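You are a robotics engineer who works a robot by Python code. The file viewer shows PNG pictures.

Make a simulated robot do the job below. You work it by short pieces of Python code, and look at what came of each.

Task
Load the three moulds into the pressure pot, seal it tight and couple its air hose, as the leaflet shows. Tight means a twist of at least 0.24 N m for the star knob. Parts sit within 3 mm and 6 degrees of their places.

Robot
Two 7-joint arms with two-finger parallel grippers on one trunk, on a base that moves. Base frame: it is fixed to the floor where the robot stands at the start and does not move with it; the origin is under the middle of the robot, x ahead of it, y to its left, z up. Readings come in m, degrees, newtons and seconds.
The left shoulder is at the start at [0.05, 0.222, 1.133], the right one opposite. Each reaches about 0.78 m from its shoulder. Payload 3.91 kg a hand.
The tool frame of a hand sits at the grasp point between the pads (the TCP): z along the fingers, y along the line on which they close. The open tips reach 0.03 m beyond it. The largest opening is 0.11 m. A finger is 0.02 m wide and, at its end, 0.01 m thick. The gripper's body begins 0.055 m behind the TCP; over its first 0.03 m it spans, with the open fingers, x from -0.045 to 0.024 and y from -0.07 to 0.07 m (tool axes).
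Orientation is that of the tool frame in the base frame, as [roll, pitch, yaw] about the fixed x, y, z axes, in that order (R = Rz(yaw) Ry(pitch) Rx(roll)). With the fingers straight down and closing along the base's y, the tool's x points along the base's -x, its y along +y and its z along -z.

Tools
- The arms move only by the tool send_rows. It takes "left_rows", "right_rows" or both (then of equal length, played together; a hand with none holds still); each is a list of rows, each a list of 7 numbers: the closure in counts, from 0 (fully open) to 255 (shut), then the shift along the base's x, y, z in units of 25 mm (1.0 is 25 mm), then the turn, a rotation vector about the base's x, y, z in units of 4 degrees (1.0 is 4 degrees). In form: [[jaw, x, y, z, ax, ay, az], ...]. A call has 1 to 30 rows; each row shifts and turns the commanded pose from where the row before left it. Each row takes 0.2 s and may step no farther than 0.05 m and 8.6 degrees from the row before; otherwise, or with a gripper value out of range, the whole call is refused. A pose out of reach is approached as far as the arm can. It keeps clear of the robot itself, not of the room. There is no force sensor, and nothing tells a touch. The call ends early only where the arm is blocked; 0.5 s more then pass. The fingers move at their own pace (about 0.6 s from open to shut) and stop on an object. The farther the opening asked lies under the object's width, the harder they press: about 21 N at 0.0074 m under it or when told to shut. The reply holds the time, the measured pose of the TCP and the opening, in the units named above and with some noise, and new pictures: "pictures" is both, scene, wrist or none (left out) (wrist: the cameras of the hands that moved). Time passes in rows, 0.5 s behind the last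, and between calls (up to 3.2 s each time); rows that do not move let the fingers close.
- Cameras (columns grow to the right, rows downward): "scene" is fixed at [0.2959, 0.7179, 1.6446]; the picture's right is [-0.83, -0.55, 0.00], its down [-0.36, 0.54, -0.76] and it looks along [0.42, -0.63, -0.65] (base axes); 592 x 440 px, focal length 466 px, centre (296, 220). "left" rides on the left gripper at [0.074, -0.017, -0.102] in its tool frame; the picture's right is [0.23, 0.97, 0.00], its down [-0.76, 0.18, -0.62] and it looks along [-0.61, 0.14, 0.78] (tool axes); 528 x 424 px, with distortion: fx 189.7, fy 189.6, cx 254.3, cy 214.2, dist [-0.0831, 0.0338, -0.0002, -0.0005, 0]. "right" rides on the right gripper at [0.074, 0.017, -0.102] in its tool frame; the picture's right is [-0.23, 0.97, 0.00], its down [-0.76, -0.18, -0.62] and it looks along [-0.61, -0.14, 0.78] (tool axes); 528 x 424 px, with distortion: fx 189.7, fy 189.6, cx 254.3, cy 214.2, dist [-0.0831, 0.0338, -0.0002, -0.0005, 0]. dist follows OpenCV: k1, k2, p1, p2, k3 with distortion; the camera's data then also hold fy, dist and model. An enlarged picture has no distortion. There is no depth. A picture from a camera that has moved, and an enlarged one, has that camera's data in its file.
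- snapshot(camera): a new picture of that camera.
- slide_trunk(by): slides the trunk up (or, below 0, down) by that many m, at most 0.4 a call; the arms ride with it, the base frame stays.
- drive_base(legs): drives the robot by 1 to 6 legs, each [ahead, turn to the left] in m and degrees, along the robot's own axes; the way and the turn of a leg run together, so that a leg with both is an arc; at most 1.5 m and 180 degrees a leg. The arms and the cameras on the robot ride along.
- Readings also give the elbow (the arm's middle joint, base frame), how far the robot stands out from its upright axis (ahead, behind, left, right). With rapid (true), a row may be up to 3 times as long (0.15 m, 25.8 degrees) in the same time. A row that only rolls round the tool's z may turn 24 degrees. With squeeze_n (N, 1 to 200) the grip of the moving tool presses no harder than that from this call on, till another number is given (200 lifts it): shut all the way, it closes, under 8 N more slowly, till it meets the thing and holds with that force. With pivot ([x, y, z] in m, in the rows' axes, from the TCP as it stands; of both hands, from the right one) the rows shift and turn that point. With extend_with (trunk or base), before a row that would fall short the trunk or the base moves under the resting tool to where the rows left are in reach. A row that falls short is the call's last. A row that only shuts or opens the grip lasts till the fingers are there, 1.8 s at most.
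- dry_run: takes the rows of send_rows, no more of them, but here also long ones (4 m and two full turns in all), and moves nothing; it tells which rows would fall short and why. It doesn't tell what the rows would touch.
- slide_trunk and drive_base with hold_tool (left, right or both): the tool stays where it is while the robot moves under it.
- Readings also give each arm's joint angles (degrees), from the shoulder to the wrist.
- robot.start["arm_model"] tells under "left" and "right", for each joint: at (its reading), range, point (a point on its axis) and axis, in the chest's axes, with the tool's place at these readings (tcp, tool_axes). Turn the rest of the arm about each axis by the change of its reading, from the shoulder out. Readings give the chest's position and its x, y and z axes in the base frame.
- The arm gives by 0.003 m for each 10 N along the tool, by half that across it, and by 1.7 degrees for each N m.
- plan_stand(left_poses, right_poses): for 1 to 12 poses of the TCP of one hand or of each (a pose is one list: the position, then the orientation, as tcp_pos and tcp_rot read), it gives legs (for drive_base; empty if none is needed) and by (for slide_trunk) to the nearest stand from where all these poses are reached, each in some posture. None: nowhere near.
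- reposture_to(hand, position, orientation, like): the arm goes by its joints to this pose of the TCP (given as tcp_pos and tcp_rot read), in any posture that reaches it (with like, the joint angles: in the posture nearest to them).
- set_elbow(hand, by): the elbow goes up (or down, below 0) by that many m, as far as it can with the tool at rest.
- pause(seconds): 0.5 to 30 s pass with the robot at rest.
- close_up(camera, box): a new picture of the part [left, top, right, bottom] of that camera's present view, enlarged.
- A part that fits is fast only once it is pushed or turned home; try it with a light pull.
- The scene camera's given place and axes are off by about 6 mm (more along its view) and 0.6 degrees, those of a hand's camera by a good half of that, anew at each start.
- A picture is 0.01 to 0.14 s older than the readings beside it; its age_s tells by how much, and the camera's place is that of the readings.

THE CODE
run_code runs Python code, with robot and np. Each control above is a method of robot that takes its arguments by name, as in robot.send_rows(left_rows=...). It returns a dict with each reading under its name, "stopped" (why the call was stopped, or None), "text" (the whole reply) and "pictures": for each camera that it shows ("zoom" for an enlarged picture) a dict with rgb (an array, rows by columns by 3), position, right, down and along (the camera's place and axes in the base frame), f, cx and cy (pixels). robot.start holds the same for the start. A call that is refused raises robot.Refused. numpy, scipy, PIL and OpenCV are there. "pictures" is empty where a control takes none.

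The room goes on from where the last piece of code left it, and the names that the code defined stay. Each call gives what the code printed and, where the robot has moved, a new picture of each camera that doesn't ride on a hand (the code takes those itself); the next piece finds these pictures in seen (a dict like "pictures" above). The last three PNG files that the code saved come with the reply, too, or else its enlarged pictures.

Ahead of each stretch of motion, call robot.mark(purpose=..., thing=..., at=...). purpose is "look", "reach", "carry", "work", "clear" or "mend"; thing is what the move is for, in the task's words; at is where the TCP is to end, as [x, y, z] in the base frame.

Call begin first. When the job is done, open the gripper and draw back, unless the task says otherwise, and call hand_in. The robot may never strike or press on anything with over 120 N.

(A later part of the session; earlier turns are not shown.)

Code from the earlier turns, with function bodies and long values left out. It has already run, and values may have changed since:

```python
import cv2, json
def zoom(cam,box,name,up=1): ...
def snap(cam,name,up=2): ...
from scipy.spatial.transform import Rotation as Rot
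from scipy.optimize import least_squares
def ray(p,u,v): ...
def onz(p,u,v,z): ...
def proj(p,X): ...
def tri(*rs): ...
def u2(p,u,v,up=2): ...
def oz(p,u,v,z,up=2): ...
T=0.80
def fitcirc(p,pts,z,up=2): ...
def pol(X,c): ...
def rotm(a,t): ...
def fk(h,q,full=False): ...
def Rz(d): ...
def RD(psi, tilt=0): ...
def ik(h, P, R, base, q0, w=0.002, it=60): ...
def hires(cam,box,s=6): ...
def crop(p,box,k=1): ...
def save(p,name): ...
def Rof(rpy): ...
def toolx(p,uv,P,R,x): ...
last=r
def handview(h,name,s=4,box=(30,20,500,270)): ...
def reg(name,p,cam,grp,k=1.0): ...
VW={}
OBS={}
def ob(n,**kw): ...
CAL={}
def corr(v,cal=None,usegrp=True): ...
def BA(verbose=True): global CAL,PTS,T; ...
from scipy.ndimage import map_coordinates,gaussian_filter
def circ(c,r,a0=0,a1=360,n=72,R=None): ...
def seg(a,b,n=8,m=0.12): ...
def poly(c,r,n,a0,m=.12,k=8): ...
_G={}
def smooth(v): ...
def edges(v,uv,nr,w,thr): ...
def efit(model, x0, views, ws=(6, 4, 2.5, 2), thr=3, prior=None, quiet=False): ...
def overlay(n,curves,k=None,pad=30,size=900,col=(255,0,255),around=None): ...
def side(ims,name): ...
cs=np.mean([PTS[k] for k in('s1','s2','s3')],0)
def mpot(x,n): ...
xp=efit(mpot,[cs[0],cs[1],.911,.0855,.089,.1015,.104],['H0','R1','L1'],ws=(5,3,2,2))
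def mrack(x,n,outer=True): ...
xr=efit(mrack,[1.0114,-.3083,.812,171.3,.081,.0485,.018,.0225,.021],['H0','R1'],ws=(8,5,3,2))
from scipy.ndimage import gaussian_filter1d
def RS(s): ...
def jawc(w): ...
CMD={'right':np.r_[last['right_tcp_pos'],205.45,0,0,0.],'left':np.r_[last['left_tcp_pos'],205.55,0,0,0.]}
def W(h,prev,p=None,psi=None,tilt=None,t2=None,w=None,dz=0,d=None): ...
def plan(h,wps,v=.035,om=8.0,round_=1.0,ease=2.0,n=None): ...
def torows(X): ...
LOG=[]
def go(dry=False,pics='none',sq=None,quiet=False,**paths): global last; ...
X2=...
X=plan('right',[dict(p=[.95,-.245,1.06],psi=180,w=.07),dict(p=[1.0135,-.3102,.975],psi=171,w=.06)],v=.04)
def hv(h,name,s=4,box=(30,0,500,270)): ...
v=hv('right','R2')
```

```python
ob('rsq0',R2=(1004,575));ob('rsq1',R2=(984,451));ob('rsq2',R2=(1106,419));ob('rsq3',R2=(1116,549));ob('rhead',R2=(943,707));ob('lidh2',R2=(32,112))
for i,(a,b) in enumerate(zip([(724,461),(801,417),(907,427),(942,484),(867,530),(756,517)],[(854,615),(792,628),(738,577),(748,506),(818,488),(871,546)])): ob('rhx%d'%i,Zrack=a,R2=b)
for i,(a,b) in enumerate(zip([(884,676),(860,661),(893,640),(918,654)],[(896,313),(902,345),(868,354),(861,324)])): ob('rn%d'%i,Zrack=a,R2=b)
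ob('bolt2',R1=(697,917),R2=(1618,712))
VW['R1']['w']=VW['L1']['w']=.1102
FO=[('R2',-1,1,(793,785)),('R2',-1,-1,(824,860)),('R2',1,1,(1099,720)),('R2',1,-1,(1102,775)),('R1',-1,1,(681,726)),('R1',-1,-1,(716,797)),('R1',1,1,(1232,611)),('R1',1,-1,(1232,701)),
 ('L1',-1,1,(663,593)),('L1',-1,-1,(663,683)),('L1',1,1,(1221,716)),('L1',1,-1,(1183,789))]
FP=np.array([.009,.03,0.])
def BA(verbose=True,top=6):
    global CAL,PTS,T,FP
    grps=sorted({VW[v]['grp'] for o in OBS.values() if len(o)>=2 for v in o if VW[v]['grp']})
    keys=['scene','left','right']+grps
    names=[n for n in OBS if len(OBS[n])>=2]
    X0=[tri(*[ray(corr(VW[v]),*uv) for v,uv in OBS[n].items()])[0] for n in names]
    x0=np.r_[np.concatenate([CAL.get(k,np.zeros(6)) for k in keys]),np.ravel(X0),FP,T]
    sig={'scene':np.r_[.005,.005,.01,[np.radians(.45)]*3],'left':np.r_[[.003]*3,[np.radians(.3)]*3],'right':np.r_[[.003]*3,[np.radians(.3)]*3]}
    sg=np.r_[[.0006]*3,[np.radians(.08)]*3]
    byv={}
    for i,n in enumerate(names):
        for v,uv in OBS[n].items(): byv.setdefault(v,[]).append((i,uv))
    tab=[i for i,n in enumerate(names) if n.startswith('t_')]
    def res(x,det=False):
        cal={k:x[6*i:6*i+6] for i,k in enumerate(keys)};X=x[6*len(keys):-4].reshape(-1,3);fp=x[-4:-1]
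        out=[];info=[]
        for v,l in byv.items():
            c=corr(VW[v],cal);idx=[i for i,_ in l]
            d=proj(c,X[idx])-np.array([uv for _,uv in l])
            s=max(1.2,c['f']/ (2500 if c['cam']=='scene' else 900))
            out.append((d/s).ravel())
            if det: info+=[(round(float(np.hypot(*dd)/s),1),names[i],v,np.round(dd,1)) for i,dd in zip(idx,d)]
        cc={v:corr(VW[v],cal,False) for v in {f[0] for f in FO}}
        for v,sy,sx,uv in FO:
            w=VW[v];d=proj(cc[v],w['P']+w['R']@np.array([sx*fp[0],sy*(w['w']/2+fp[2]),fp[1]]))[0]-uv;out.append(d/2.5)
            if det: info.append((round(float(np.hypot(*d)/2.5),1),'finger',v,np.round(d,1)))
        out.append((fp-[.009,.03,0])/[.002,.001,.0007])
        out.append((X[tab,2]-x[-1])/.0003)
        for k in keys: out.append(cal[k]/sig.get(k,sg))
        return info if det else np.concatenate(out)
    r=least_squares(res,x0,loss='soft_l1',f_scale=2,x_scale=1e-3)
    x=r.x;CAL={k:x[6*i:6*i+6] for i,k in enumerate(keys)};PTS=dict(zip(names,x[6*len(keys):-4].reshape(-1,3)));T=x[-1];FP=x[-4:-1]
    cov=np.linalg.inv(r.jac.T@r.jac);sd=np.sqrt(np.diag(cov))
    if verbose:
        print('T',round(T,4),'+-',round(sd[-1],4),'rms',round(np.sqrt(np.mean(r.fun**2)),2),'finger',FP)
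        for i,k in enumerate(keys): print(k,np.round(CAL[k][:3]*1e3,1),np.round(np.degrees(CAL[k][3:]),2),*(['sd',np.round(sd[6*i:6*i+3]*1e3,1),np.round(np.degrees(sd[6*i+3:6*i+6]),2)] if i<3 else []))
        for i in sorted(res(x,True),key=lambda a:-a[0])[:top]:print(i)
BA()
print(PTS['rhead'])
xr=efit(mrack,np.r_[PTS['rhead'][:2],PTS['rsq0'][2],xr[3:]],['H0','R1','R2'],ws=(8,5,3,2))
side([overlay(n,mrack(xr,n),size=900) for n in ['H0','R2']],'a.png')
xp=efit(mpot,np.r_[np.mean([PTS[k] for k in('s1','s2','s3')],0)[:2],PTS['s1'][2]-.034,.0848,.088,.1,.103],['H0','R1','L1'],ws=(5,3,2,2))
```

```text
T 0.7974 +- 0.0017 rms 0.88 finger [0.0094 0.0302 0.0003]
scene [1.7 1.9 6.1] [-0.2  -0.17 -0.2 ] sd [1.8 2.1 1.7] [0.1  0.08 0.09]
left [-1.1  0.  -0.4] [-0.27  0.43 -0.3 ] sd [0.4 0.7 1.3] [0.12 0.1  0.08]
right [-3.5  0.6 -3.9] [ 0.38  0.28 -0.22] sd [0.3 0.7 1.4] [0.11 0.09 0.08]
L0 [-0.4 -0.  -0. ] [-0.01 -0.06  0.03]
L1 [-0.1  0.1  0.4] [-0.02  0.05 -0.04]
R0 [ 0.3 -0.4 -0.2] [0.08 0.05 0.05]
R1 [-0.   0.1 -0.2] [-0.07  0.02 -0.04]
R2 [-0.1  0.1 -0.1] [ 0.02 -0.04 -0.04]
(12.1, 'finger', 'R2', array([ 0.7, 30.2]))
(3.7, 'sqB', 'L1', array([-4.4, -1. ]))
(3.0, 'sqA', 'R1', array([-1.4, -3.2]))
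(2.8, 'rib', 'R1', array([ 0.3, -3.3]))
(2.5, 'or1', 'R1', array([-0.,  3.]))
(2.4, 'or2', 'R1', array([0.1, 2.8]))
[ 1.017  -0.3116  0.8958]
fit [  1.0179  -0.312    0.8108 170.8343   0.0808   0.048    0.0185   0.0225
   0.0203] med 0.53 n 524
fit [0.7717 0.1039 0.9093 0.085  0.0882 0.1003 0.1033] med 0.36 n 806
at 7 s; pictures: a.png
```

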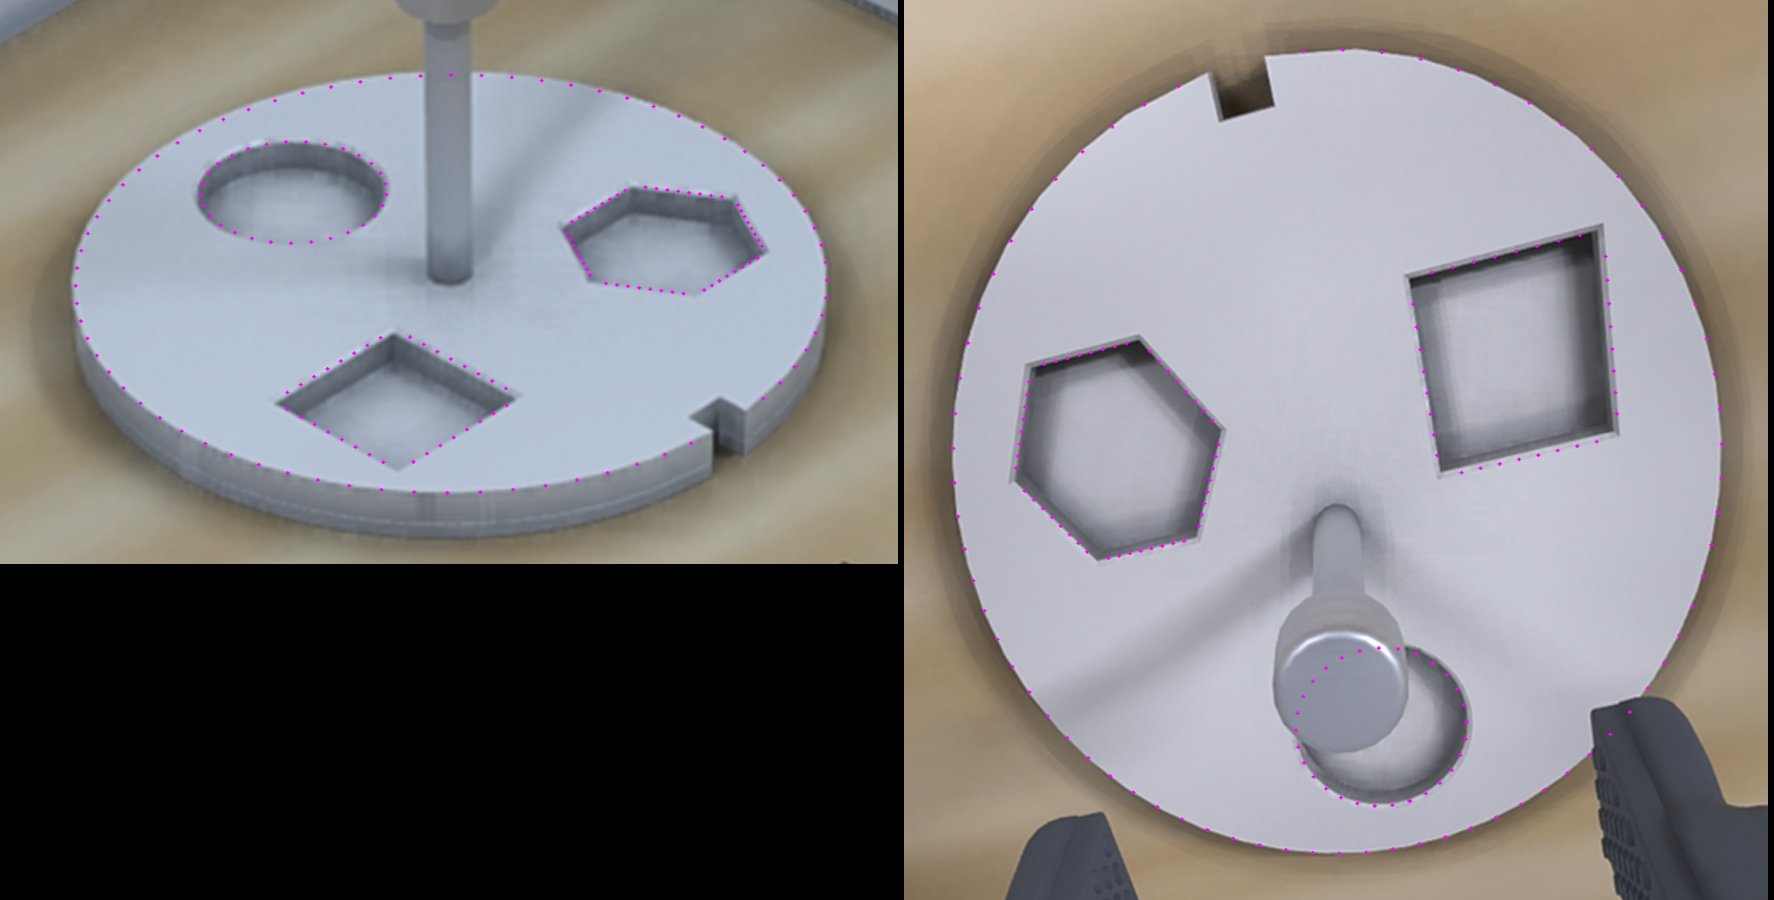

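```python
FO=[f for f in FO if f[3]!=(1102,775)]
BA(False)
robot.mark(purpose='reach',thing='mould rack',at=[1.0175,-.312,.892])
r=go(right=plan('right',[dict(p=[1.0166,-.312,.935],psi=170.8,w=.045),dict(p=[1.0166,-.312,.892],w=.04)],v=.025))
def grip(h,w,sq=None,n=1):
    a=CMD[h].copy();b=W(h,a,w=w)
    return go(sq=sq,**{h:np.array([a]+[b]*n)})
v=hv('right','R3',box=(130,40,400,270));save(v,'a.png')
x=efit(mrack,xr,['R3'],ws=(10,5,3,2),prior=lambda x:(x[4:]-xr[4:])*1e5)
print('rack in tool',v['R'].T@(x[:3]-v['P']))
```

```text
right t 9.2 cmd [  1.0166  -0.312    0.892  170.8      0.       0.     162.441 ] err mm [0.2 1.  0.4] deg [ 0.1  -0.02  0.2 ] w 0.0407 q [91.0, 71.1, -102.7, 60.7, -83.7, 79.8, -156.6] elb [0.737, -0.3624, 1.1317] chest 1.1339
["right joints allow a turn about the tool's z of: [330.0, -10.0]"]
fit [  1.0165  -0.3132   0.8104 170.5779   0.0808   0.048    0.0185   0.0225
   0.0203] med 0.33 n 155
rack in tool [-0.     -0.0024  0.082 ]
at 9 s; pictures: scene, a.png
```

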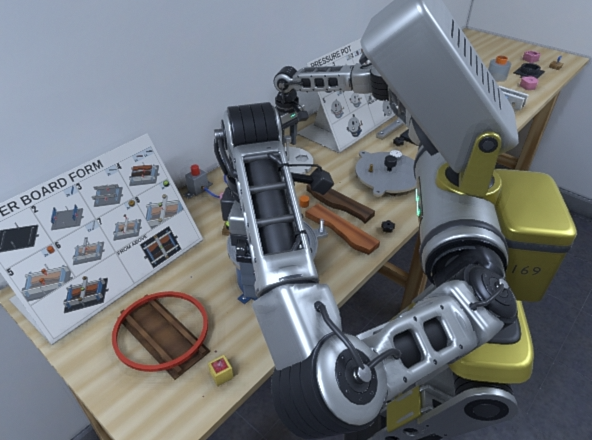

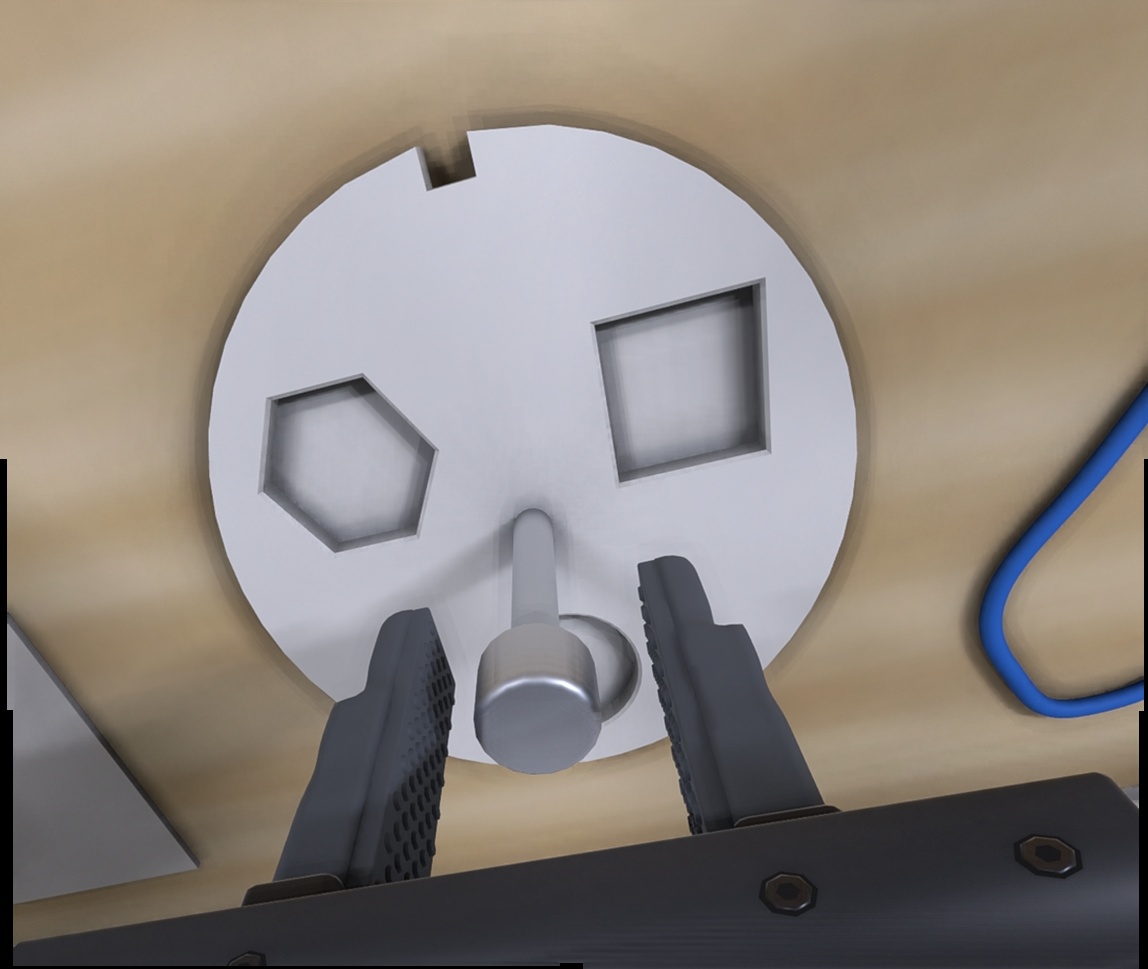

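```python
X=plan('right',[dict(dz=.07),dict(p=[.96,-.20,1.055],psi=115),dict(p=[.79,.075,1.065],psi=5),dict(p=[.7717,.1039,1.05],psi=-7.4),dict(p=[.7717,.1039,1.02])],v=.04,om=8.3)
r=go(dry=True,right=X)
if 'every row' in r['text']:
    r=grip('right',0.)
    robot.mark(purpose='carry',thing='mould rack',at=[.7717,.1039,.898])
    X=plan('right',[dict(dz=.07,v=.03),dict(p=[.96,-.20,1.055],psi=115),dict(p=[.79,.075,1.065],psi=5),dict(p=[.7717,.1039,1.05],psi=-7.4),dict(p=[.7717,.1039,1.02],v=.02)],v=.04,om=8.3,ease=1.5)
    print(len(X)-1)
    r=go(right=X)
    v=hv('right','R4');save(v,'a.png')
    v=hv('left','L2',box=(0,0,264,212));save(v,'b.png')
```

```text
26 rows; every row is in reach
right t 9.8 cmd [  1.0166  -0.312    0.892  170.8      0.       0.     255.    ] err mm [0.1 0.8 0.3] deg [ 0.1  -0.02  0.2 ] w 0.0211 q [90.9, 71.2, -102.7, 60.7, -83.7, 79.8, -156.6] elb [0.7376, -0.3647, 1.1319] chest 1.134
["right joints allow a turn about the tool's z of: [330.0, -10.0]"]
27
right t 15.6 cmd [  0.7717   0.1039   1.02    -7.4      0.       0.     255.    ] err mm [ 1.   0.4 -0.5] deg [-0.09  0.11 -0.1 ] w 0.0211 q [111.7, 31.3, -101.0, 107.1, -72.2, 85.4, 106.2] elb [0.7967, -0.1834, 1.2297] chest 1.134
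["right joints allow a turn about the tool's z of: [90.0, -280.0]"]
at 16 s; pictures: scene, a.png, b.png
```

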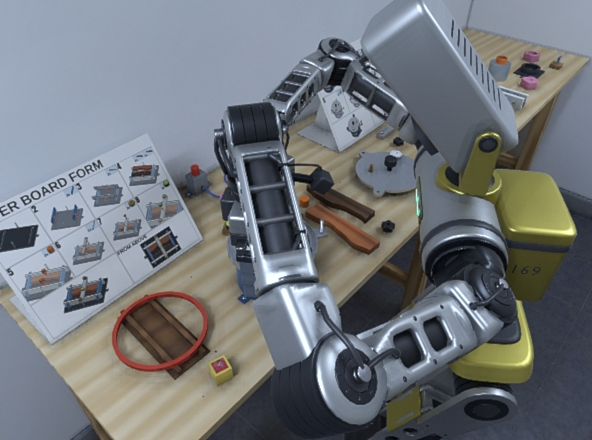

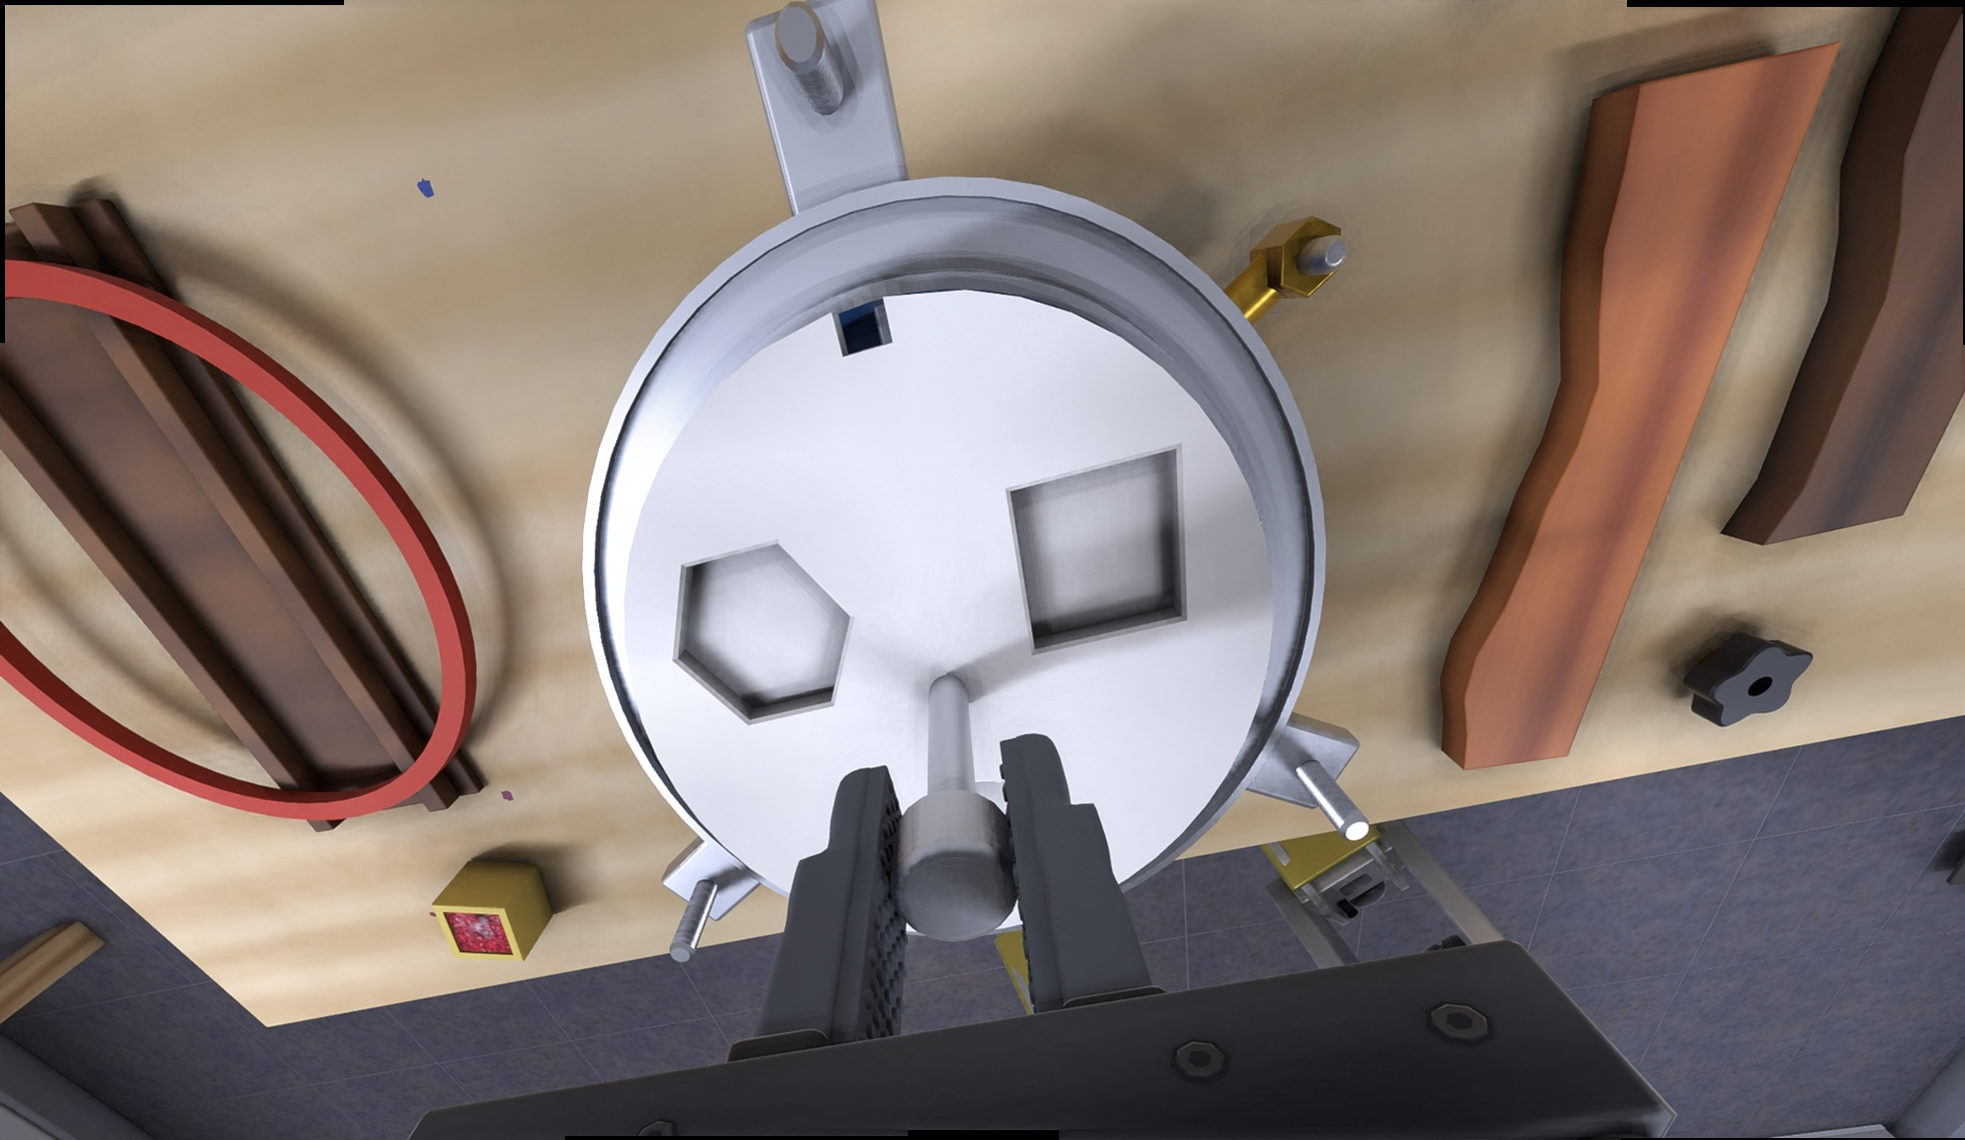

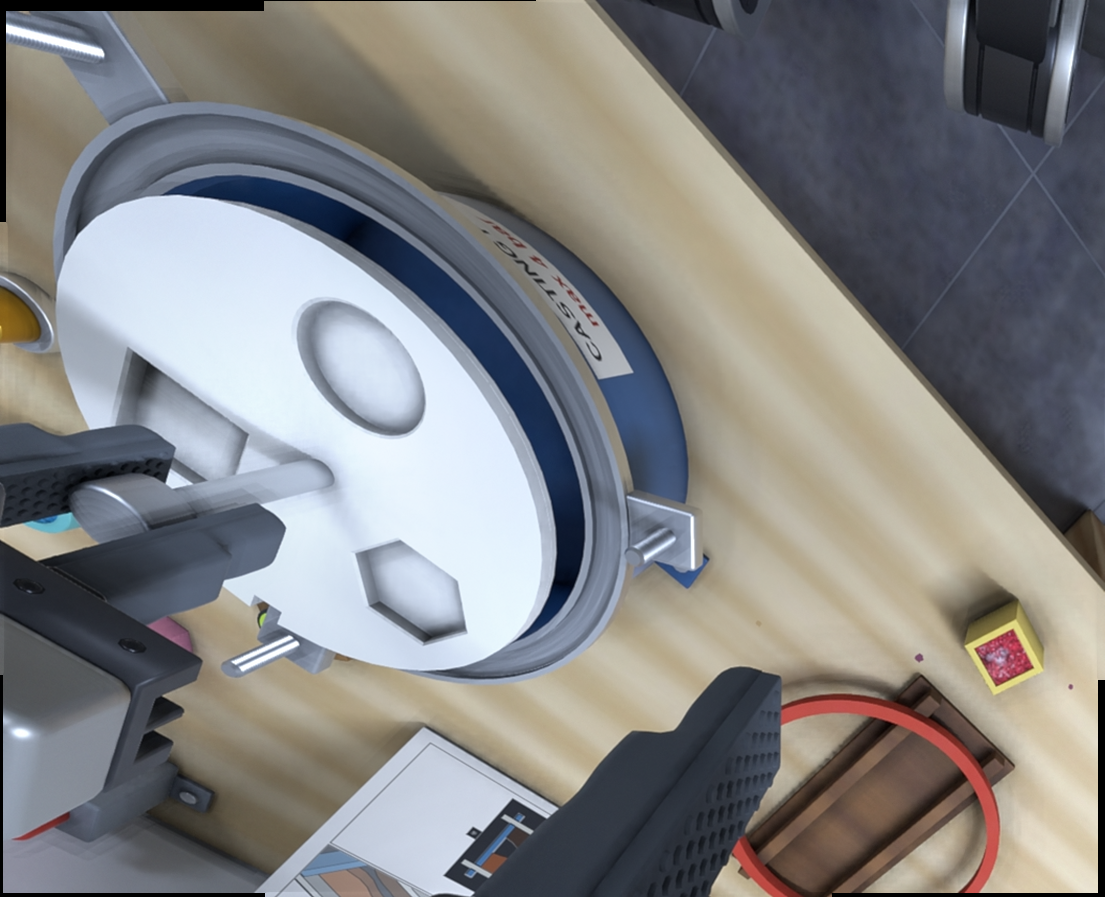

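```python
for n,uv in dict(t_blue=(425,188),t_speck1=(507,795),sqD=(433,905),sqA=(505,908),sqB=(524,960),sqC=(455,956),t_sqB=(553,913),k1=(1760,686),w1a=(1568,756),w1b=(1465,769),t_w1c=(1441,749),w1e=(1641,84),w1f=(1840,42),w2a=(1904,515),w2b=(1764,545),t_w2c=(1721,533),s1=(800,37),s2=(1357,829),s3=(681,955)).items(): ob(n,R4=uv)
ob('inlet',R4=(1335,256),R1=(797,609))
for n,uv in dict(s1=(231,668),s3=(635,557),t_speck1=(919,657),t_speck2=(1071,686),t_tan1=(758,623),bolt1=(188,797)).items(): ob(n,L2=uv)
for i,(a,b) in enumerate(zip([(681,564),(673,660),(749,725),(834,706),(853,617),(778,540)],[(426,645),(467,633),(458,579),(400,539),(356,552),(368,607)])): ob('m4h%d'%i,R4=a,L2=b)
for n,uv in dict(rsq0=(618,487),rsq1=(591,322),rsq2=(765,277),rsq3=(771,452),rhx0=(417,536),rhx1=(335,553),rhx2=(258,491),rhx3=(267,397),rhx4=(363,373),rhx5=(439,450),rn0=(467,131),rn1=(476,177),rn2=(428,191),rn3=(416,147),rhead=(537,726)).items(): ob(n,R3=uv)
FO+=[('R3',-1,1,(428,608)),('R3',-1,-1,(455,681)),('R3',1,1,(638,564))]
BA(top=10)
cs=np.mean([PTS[k] for k in('s1','s2','s3')],0);print(cs,[pol(PTS[k],cs[:2]) for k in('s1','s2','s3','rib','inlet')],PTS['inlet'])
xp=efit(mpot,np.r_[cs[:2],cs[2]-.034,.085,.088,.1,.103],['H0','R1','L1'],ws=(5,3,2,2))
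def mpot2(x,n): return [circ(x[:3],.1032,-120,105,n=90)] if n=='R4' else [circ(x[:3],.1032,90,260),circ(x[:3],.085,120,230),circ(x[:3],.088,120,230)]
xp4=efit(mpot2,xp[:3],['R4','L2'],ws=(6,3,2,2))
def mrack6(x,n):
    c=np.array(x[:3]);R=Rot.from_rotvec(np.radians([x[4],x[5],0])).as_matrix()@Rz(x[3]);e=lambda d:np.array([np.cos(np.radians(d)),np.sin(np.radians(d)),0])
    L=[circ([0,0,0],.0809,8,352,n=120)]+poly(.048*e(-60),.0185*2**.5,4,45)+poly(.048*e(60),.0225,6,30)
    L+=[seg([.0802,.0051,0],[.0735,.0051,0]),seg([.0802,-.0051,0],[.0735,-.0051,0]),seg([.0735,.0051,0],[.0735,-.0051,0])]
    return [l@R.T+c for l in L]
v=VW['R4']
x4=efit(mrack6,[*(v['P']+v['R']@[0,0,.082]),-7.4,0,0],['R4','L2'],ws=(10,6,3,2))
print('notch',[pol(PTS['rn%d'%i],xr[:2]) for i in range(4)])
side([overlay(n,mrack6(x4,n)+mpot2(xp4,n),size=950) for n in ['R4','L2']],'a.png')
```

```text
T 0.7995 +- 0.0013 rms 0.63 finger [0.0095 0.0305 0.0009]
scene [1.6 0.1 6.2] [-0.25 -0.09 -0.24] sd [1.4 1.6 1.5] [0.07 0.06 0.07]
left [-1.2  0.1 -1.9] [-0.28  0.45 -0.26] sd [0.4 0.7 1.1] [0.11 0.09 0.07]
right [-3.4  0.7 -5.5] [ 0.47  0.28 -0.19] sd [0.3 0.7 1.1] [0.08 0.07 0.06]
L0 [-0.6 -0.   0. ] [-0.   -0.09  0.02]
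L1 [-0.1  0.   0.3] [ 0.    0.04 -0.02]
L2 [ 0.2  0.  -0.1] [-0.02  0.04 -0.  ]
R0 [ 0.2 -0.1 -0.3] [0.02 0.03 0.05]
R1 [-0.3  0.2 -0.3] [-0.07  0.02 -0.02]
R2 [-0.9 -0.3 -0.2] [ 0.06 -0.09 -0.04]
R3 [0.6 0.  0.1] [-0.01  0.02 -0.01]
R4 [-0.6 -0.2  0.1] [0.05 0.   0.01]
(3.8, 'sqB', 'L1', array([-4.4, -0.9]))
(3.2, 'sqA', 'R1', array([-2. , -3.3]))
(2.7, 'rib', 'R1', array([ 0.3, -3.3]))
(2.6, 'or1', 'R1', array([-0. ,  3.1]))
(2.4, 'or2', 'R1', array([0.1, 2.9]))
(2.3, 'sqC', 'R1', array([0.7, 2.7]))
(2.3, 'w1b', 'R1', array([-2.4, -1.4]))
(2.1, 'finger', 'R2', array([-4.7,  2.4]))
(2.0, 'w1a', 'HL0', array([-1.1, -2.1]))
(2.0, 'rsq3', 'Zrack', array([-5.1, -2.8]))
[0.7697 0.1037 0.9446] [(0.1191, -7.4), (0.119, -127.2), (0.1194, 112.7), (0.0807, -7.4), (0.1364, -67.5)] [ 0.8219 -0.0224  0.8644]
fit [0.7701 0.1034 0.911  0.0849 0.0881 0.1002 0.1031] med 0.34 n 813
fit [0.7703 0.1034 0.9115] med 0.33 n 261
fit [ 0.774   0.1042  0.9395 -7.6302 -0.2004 -0.0207] med 0.51 n 388
notch [(0.0828, 167.8), (0.0756, 167.6), (0.0756, 175.2), (0.0827, 174.9)]
at 16 s; pictures: a.png
```

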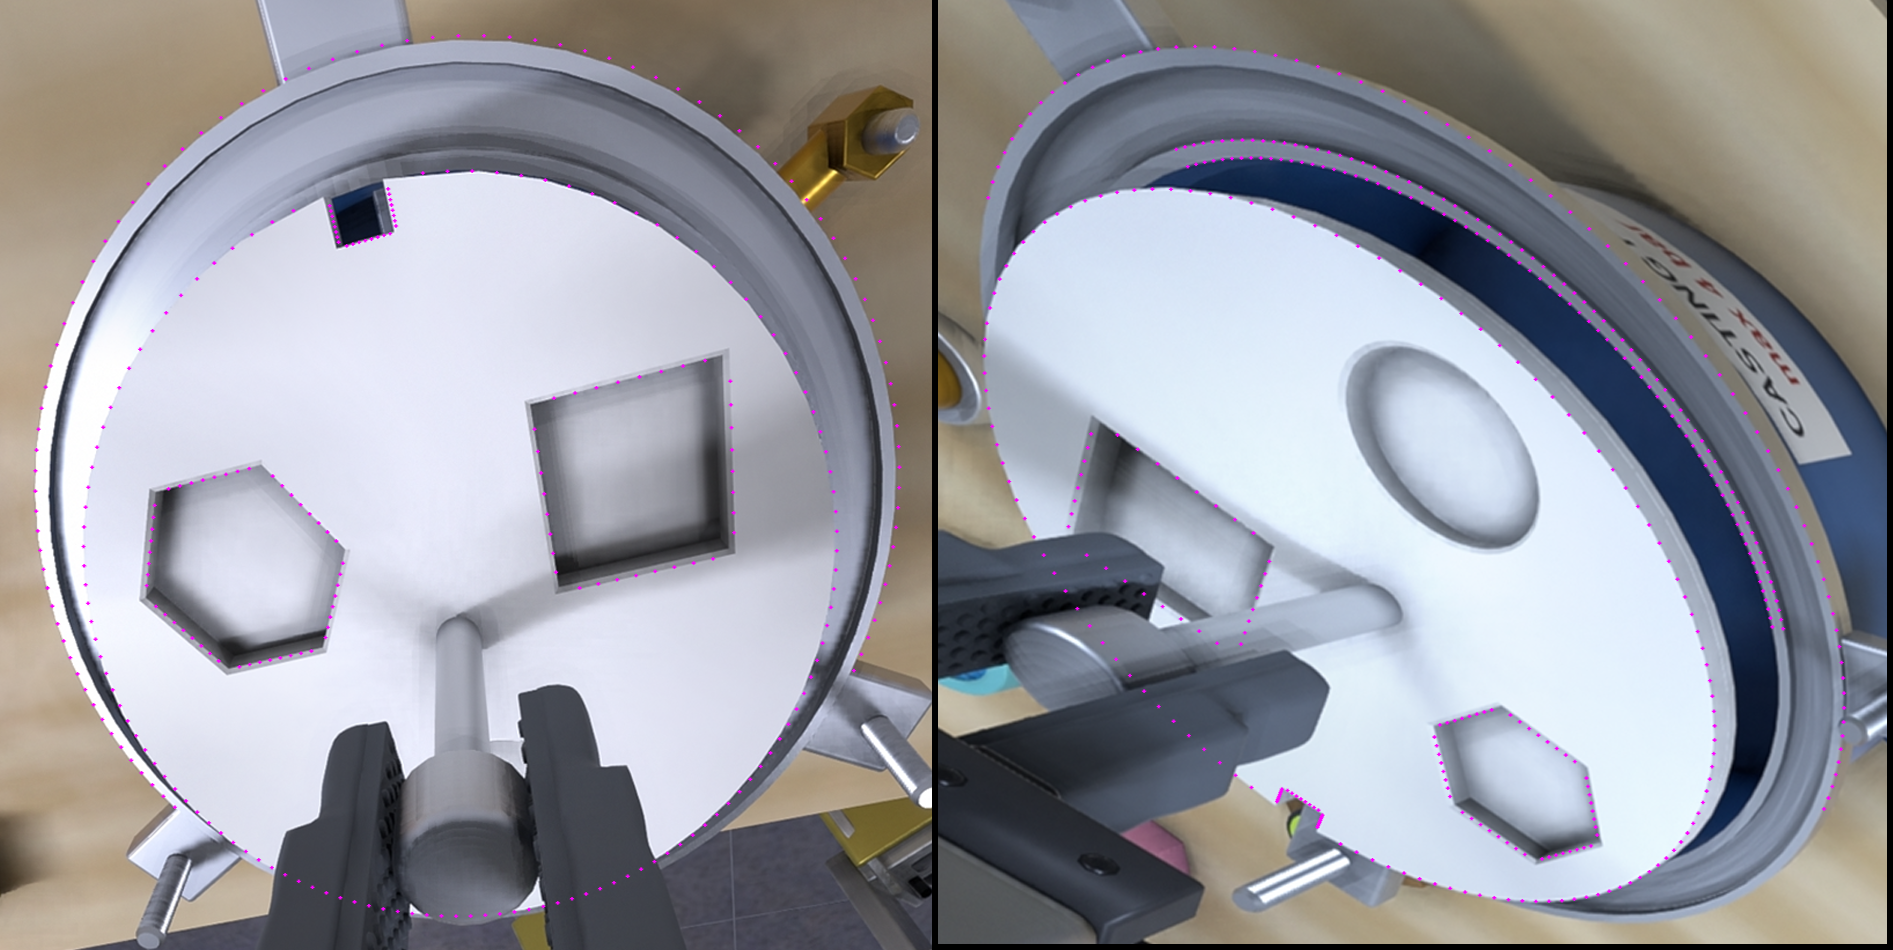

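```python
r=go(right=plan('right',[dict(d=[-.0035,-.0008,-.01],psi=-7.2,v=.012),dict(dz=-.061,v=.02)],ease=1.5))
v=hv('right','R5',box=(130,20,400,270));save(v,'a.png')
v2=hv('left','L3',box=(0,0,264,212))
v3=hires('right',(205,55,275,115),6);save(crop(v3,[0,0,528,424],2),'b.png')
def mpot3(x,n): return [circ(x[:3],.103,-130,115,n=90),circ(x[:3],.085,-130,115,n=90)]
xp5=efit(mpot3,xp4,['R5'],ws=(6,3,2,2),prior=lambda x:(x[2]-.9115)*1e4)
def mrack7(x,n): return mrack6(x,n)[1:]+[mrack6(x,n)[0][k] for k in (slice(0,20),slice(100,120))]
x5=efit(mrack7,[.7703,.1034,.8685,-7.4,0,0],['R5'],ws=(8,5,3,2),prior=lambda x:np.r_[(x[2]-.8685)*3e3,(x[4:]-[-.2,0])*10])
side([overlay('R5',mrack7(x5,0)+mpot3(xp5,0),size=950),v2['rgb']],'a.png')
```

```text
right t 17.2 cmd [  0.7682   0.1031   0.949   -7.2      0.       0.     255.    ] err mm [ 0.8  1.1 -0.5] deg [-0.09  0.11 -0.2 ] w 0.0211 q [104.5, 30.8, -105.9, 109.7, -80.9, 78.2, 109.1] elb [0.8058, -0.1764, 1.194] chest 1.134
["right joints allow a turn about the tool's z of: [60.0, -280.0]"]
fit [0.769  0.1047 0.9115] med 0.28 n 170
fit [ 0.7694  0.1051  0.8678 -7.367  -1.0687  0.0111] med 0.49 n 143
at 17 s; pictures: scene, b.png
```

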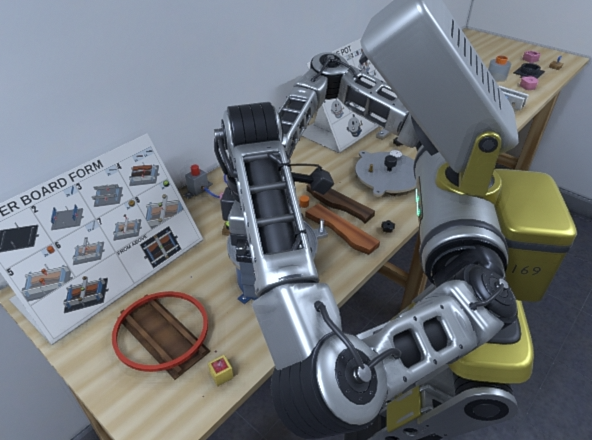

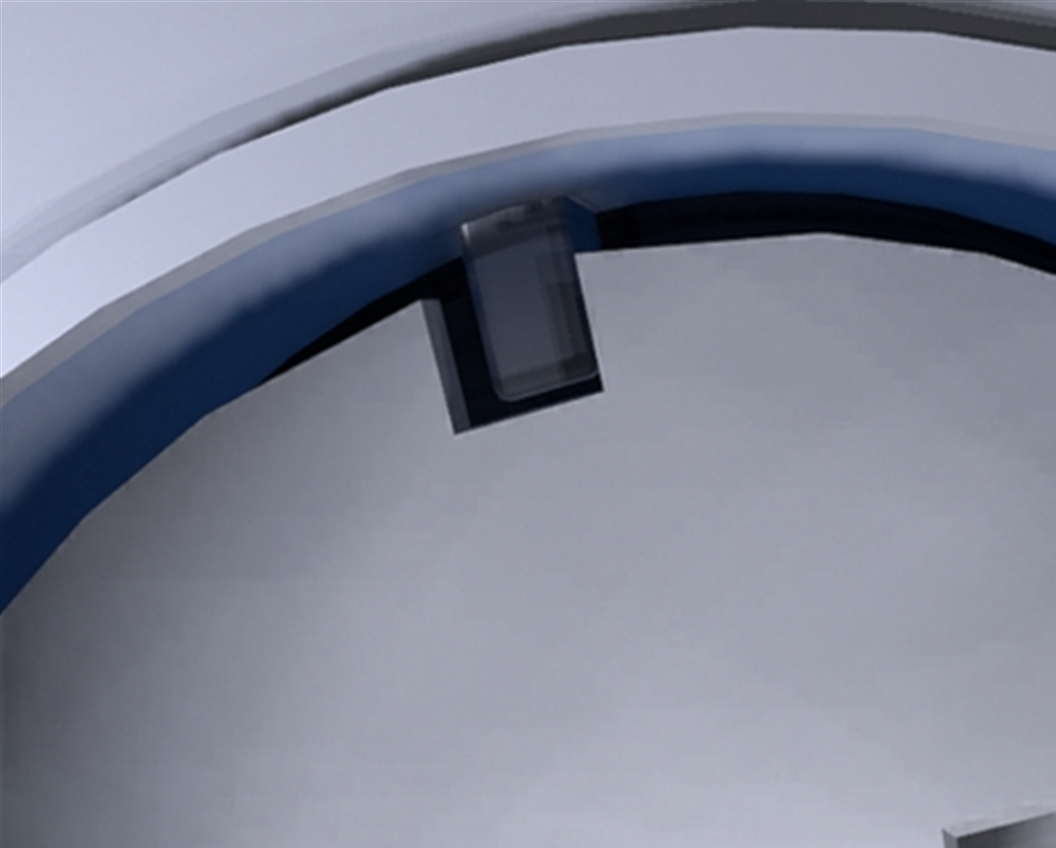

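```python
c=corr(VW['Zpot']);top=onz(c,406,454,PTS['rib'][2]);o,d=ray(c,414,546)
t=((top[:2]-o[:2])@d[:2])/(d[:2]@d[:2]);print('rib top',top,'rib foot',o+t*d)
zf=float(np.clip((o+t*d)[2],.803,.807))
dz=zf-0.856-0.0008;print(dz)
r=go(right=plan('right',[dict(d=[-.0002,-.0002,-.012],v=.008),dict(dz=dz+.012+.006,v=.016),dict(dz=-.006,v=.005)],ease=1))
v=hv('right','R6',box=(130,20,400,270))
xp6=efit(mpot3,xp4,['R6'],ws=(8,4,2,2))
x6=efit(mrack7,[.7703,.1034,zf+.012,-7.4,0,0],['R6'],ws=(8,5,3,2),prior=lambda x:x[4:]*10)
print('rack in tool',v['R'].T@(x6[:3]-v['P']),VW['R4']['R'].T@(x4[:3]-VW['R4']['P']))
side([overlay('R6',mrack7(x6,0)+mpot3(xp6,0),size=1000)],'c.png')
```

```text
rib top [0.8458 0.097  0.8489] rib foot [0.8459 0.097  0.8054]
-0.05136777866140405
right t 18.7 cmd [  0.768    0.1029   0.8976  -7.2      0.       0.     255.    ] err mm [1.1 0.8 1.5] deg [-0.09  0.11 -0.2 ] w 0.0211 q [99.3, 29.8, -110.1, 109.0, -87.1, 73.0, 110.2] elb [0.811, -0.1678, 1.1729] chest 1.1358
["right joints allow a turn about the tool's z of: [60.0, -280.0]"]
fit [0.7687 0.1018 0.9109] med 0.24 n 67
fit [ 0.77    0.102   0.815  -7.4934 -1.446  -5.6327] med 0.31 n 99
rack in tool [0.0012 0.0014 0.0841] [ 0.0014 -0.0002  0.08  ]
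at 19 s; pictures: scene, c.png
```

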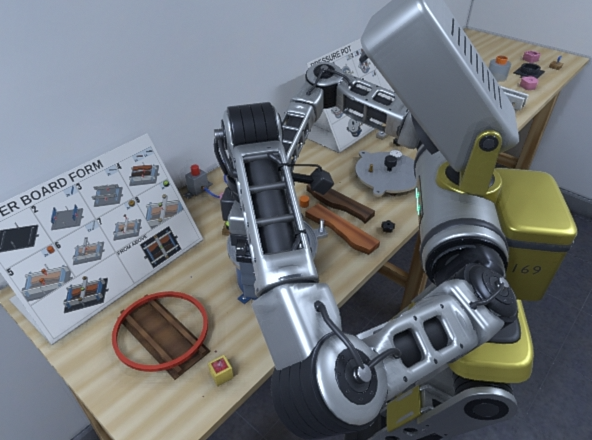

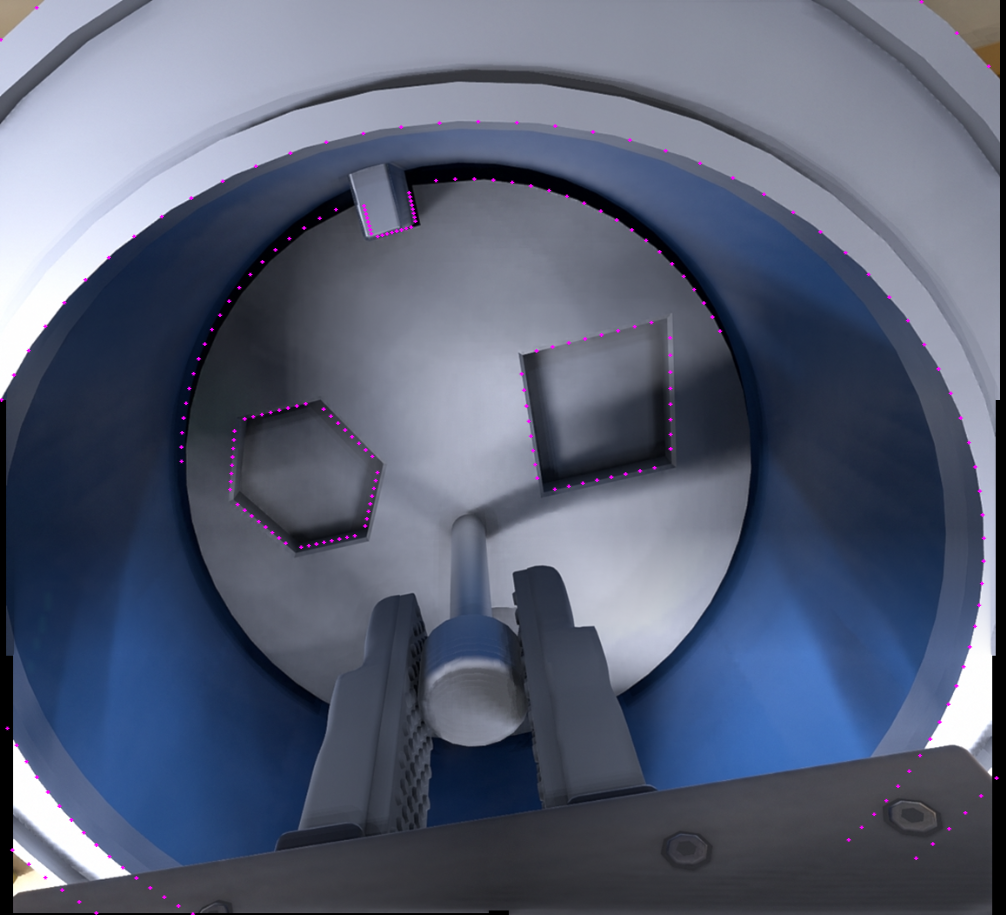

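```python
def mrack8(x,n):
    c=np.array(x[:3]);R=Rot.from_rotvec(np.radians([x[4],x[5],0])).as_matrix()@Rz(x[3])
    return [circ([0,0,0],.0807,8,140,n=50)@R.T+c,circ([0,0,0],.0807,-140,-8,n=50)@R.T+c]
for n,z in (('R5',.8685),('R6',.818)):
    v=VW[n];x=efit(mrack8,[.7696,.1034,z,-7.4,0,0],[n],ws=(8,5,3,2),prior=lambda x:np.r_[(x[3]+7.4)*100,x[4:]*100]);print(n,v['R'].T@(x[:3]-v['P']))
def mhexm(x,n):
    c=np.array(x[:3]);return poly(c,x[4],6,x[3],m=.2)+poly(c,x[5],6,x[3],m=.2)
xh=efit(mhexm,[*PTS['hexm'],14,.0218,.017],['H0','R1'],ws=(4,3,2,1.5))
def mrnd(x,n): return [circ(x[:3],x[3]),circ(x[:3],x[4])] if n=='H0' else [circ(x[:3],x[3],-20,120),circ(x[:3],x[4],-20,150)]
p0=onz(corr(VW['Zhose']),662,485,xh[2])
xc=efit(mrnd,[*p0,.02,.0155],['H0','R1'],ws=(4,3,2,1.5))
def msq(x,n):
    c=np.array(x[:3]);return poly(c,x[4]*2**.5,4,x[3]+45,m=.15)+poly(c,x[5]*2**.5,4,x[3]+45,m=.15)
xs=efit(msq,[*np.mean([PTS['sq'+k] for k in 'ABCD'],0),-23.5,.017,.0125],['H0','R1','L1','R4'],ws=(4,3,2,1.5))
side([overlay('H0',mhexm(xh,0),size=400),overlay('R1',mhexm(xh,0),size=400),overlay('H0',mrnd(xc,'H0'),size=400),overlay('R1',mrnd(xc,'R1'),size=400)],'a.png')
side([overlay(n,msq(xs,0),size=400) for n in ['H0','R1','L1','R4']],'b.png')
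side([overlay('R6',mrack8(x,0),size=800)],'c.png')
```

```text
fit [ 0.7695  0.105   0.8682 -7.4     0.0008  0.0001] med 0.21 n 99
R5 [ 0.0005 -0.001   0.0803]
fit [ 0.7694  0.1013  0.8176 -7.4     0.0003  0.0002] med 0.21 n 99
R6 [0.0008 0.0022 0.0815]
fit [ 1.035  -0.0393  0.8377 13.3439  0.0219  0.0166] med 0.26 n 192
fit [ 0.95   -0.0723  0.8373  0.0199  0.0151] med 0.23 n 279
fit [  0.6976   0.3796   0.8372 -24.1243   0.0173   0.0133] med 0.49 n 256
at 19 s; pictures: a.png, b.png, c.png
```

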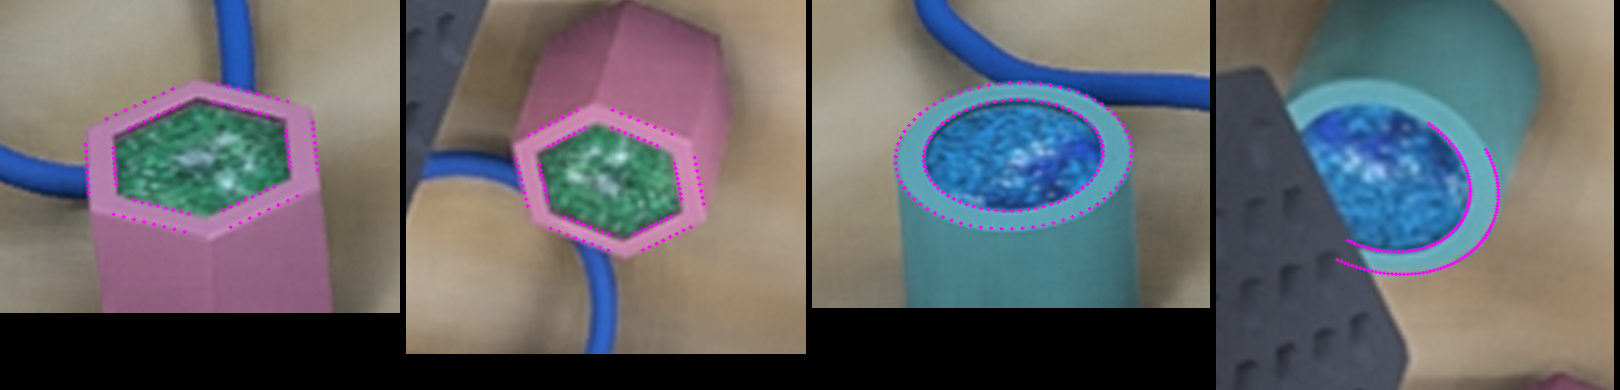

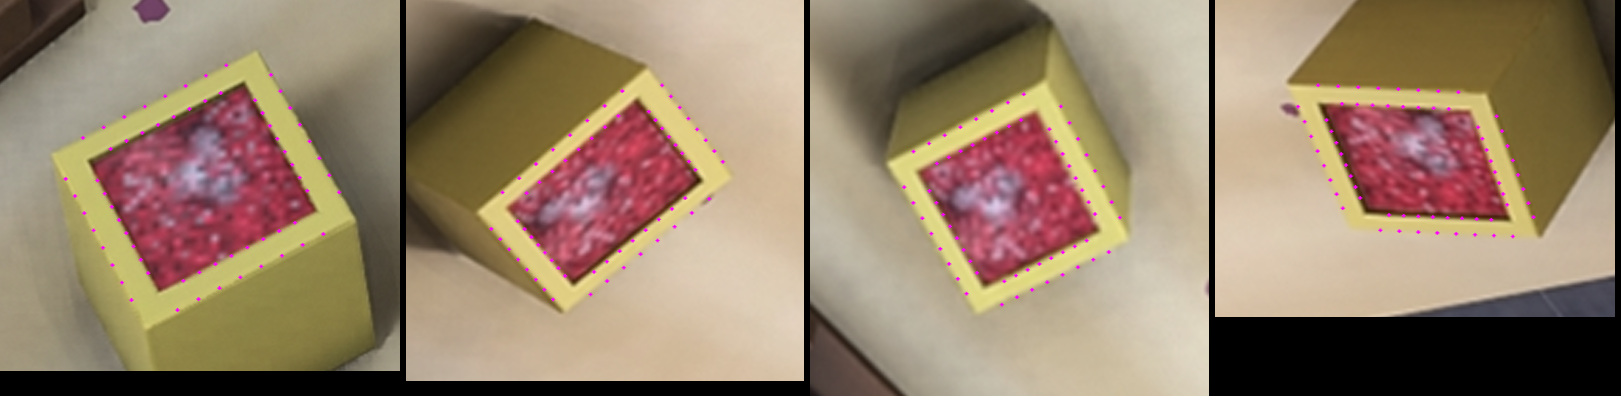

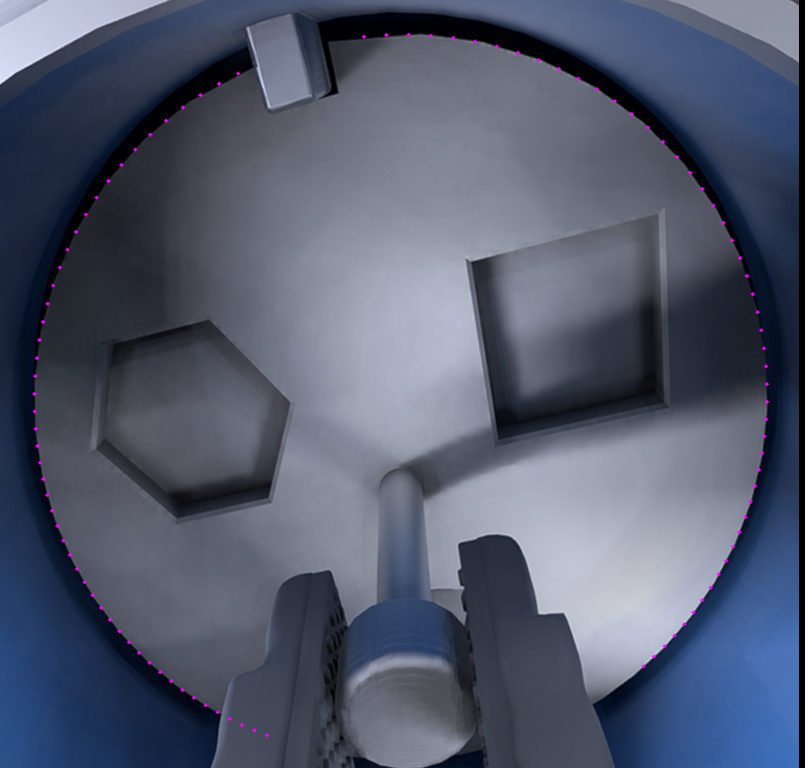

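```python
for n in ['R1','R2','R3','R4','R5','R6','L1','L2','L3']:
    v=VW[n];Rc=np.array([v['right'],v['down'],v['along']]).T
    s=n+' vs reading '+str(np.round(v['R'].T@(v['position']-v['P'])*1e3,1))+str(np.round(Rot.from_matrix(v['R'].T@Rc).as_euler('xyz',degrees=True),2))
    if 'cmd' in v:
        R=RS(v['cmd']);s+=' vs cmd '+str(np.round(R.T@(v['position']-v['cmd'][:3])*1e3,1))+str(np.round(Rot.from_matrix(R.T@Rc).as_euler('xyz',degrees=True),2))
    print(s)
print(proj(corr(VW['R5']),circ([.7695,.105,.8682],.0807,0,90,3)),proj(corr(VW['R6']),circ([.7694,.1013,.8176],.0807,0,90,3)))
print([(k,VW[k]['cx'],VW[k]['cy']) for k in('R5','R6')])
```

```text
R1 vs reading [  74.4   17.7 -101.6][-38.53  -0.09 103.14]
R2 vs reading [  73.8   18.1 -101. ][-38.46   0.04 103.04] vs cmd [  72.6   17.8 -100.4][-38.49   0.36 102.84]
R3 vs reading [  74.3   16.5 -101.5][-38.52   0.13 103.21] vs cmd [  74.3   17.  -101.9][-38.5    0.23 103.01]
R4 vs reading [  73.9   18.1 -102.3][-38.43  -0.06 103.14] vs cmd [  75.    17.5 -101.7][-38.51   0.06 103.24]
R5 vs reading [  73.5   16.8 -101.5][-38.5    0.02 103.19] vs cmd [  74.3   15.7 -100.9][-38.58   0.14 103.39]
R6 vs reading [  73.6   19.7 -100.4][-38.44   0.02 103.11] vs cmd [  74.7   18.9 -101.8][-38.52   0.14 103.31]
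L1 vs reading [  73.8  -18.4 -102.3][-38.49   0.08  77.08]
L2 vs reading [  73.8  -18.4 -102.2][-38.49   0.09  77.06] vs cmd [  73.5  -18.4 -102.4][-38.45  -0.11  76.91]
L3 vs reading [  73.7  -18.5 -102.2][-38.5    0.08  77.05] vs cmd [  73.5  -18.4 -102.4][-38.46  -0.11  76.9 ]
[[396.6939 239.2959]
 [218.5626 469.5353]
 [265.9405 706.0795]] [[397.9708 238.9964]
 [219.3149 468.9688]
 [266.1897 705.7486]]
[('R5', np.float64(530.1442324124181), np.float64(818.233209911706)), ('R6', np.float64(530.1442324124181), np.float64(818.233209911706))]
at 19 s; pictures: none, as the robot has not moved
```

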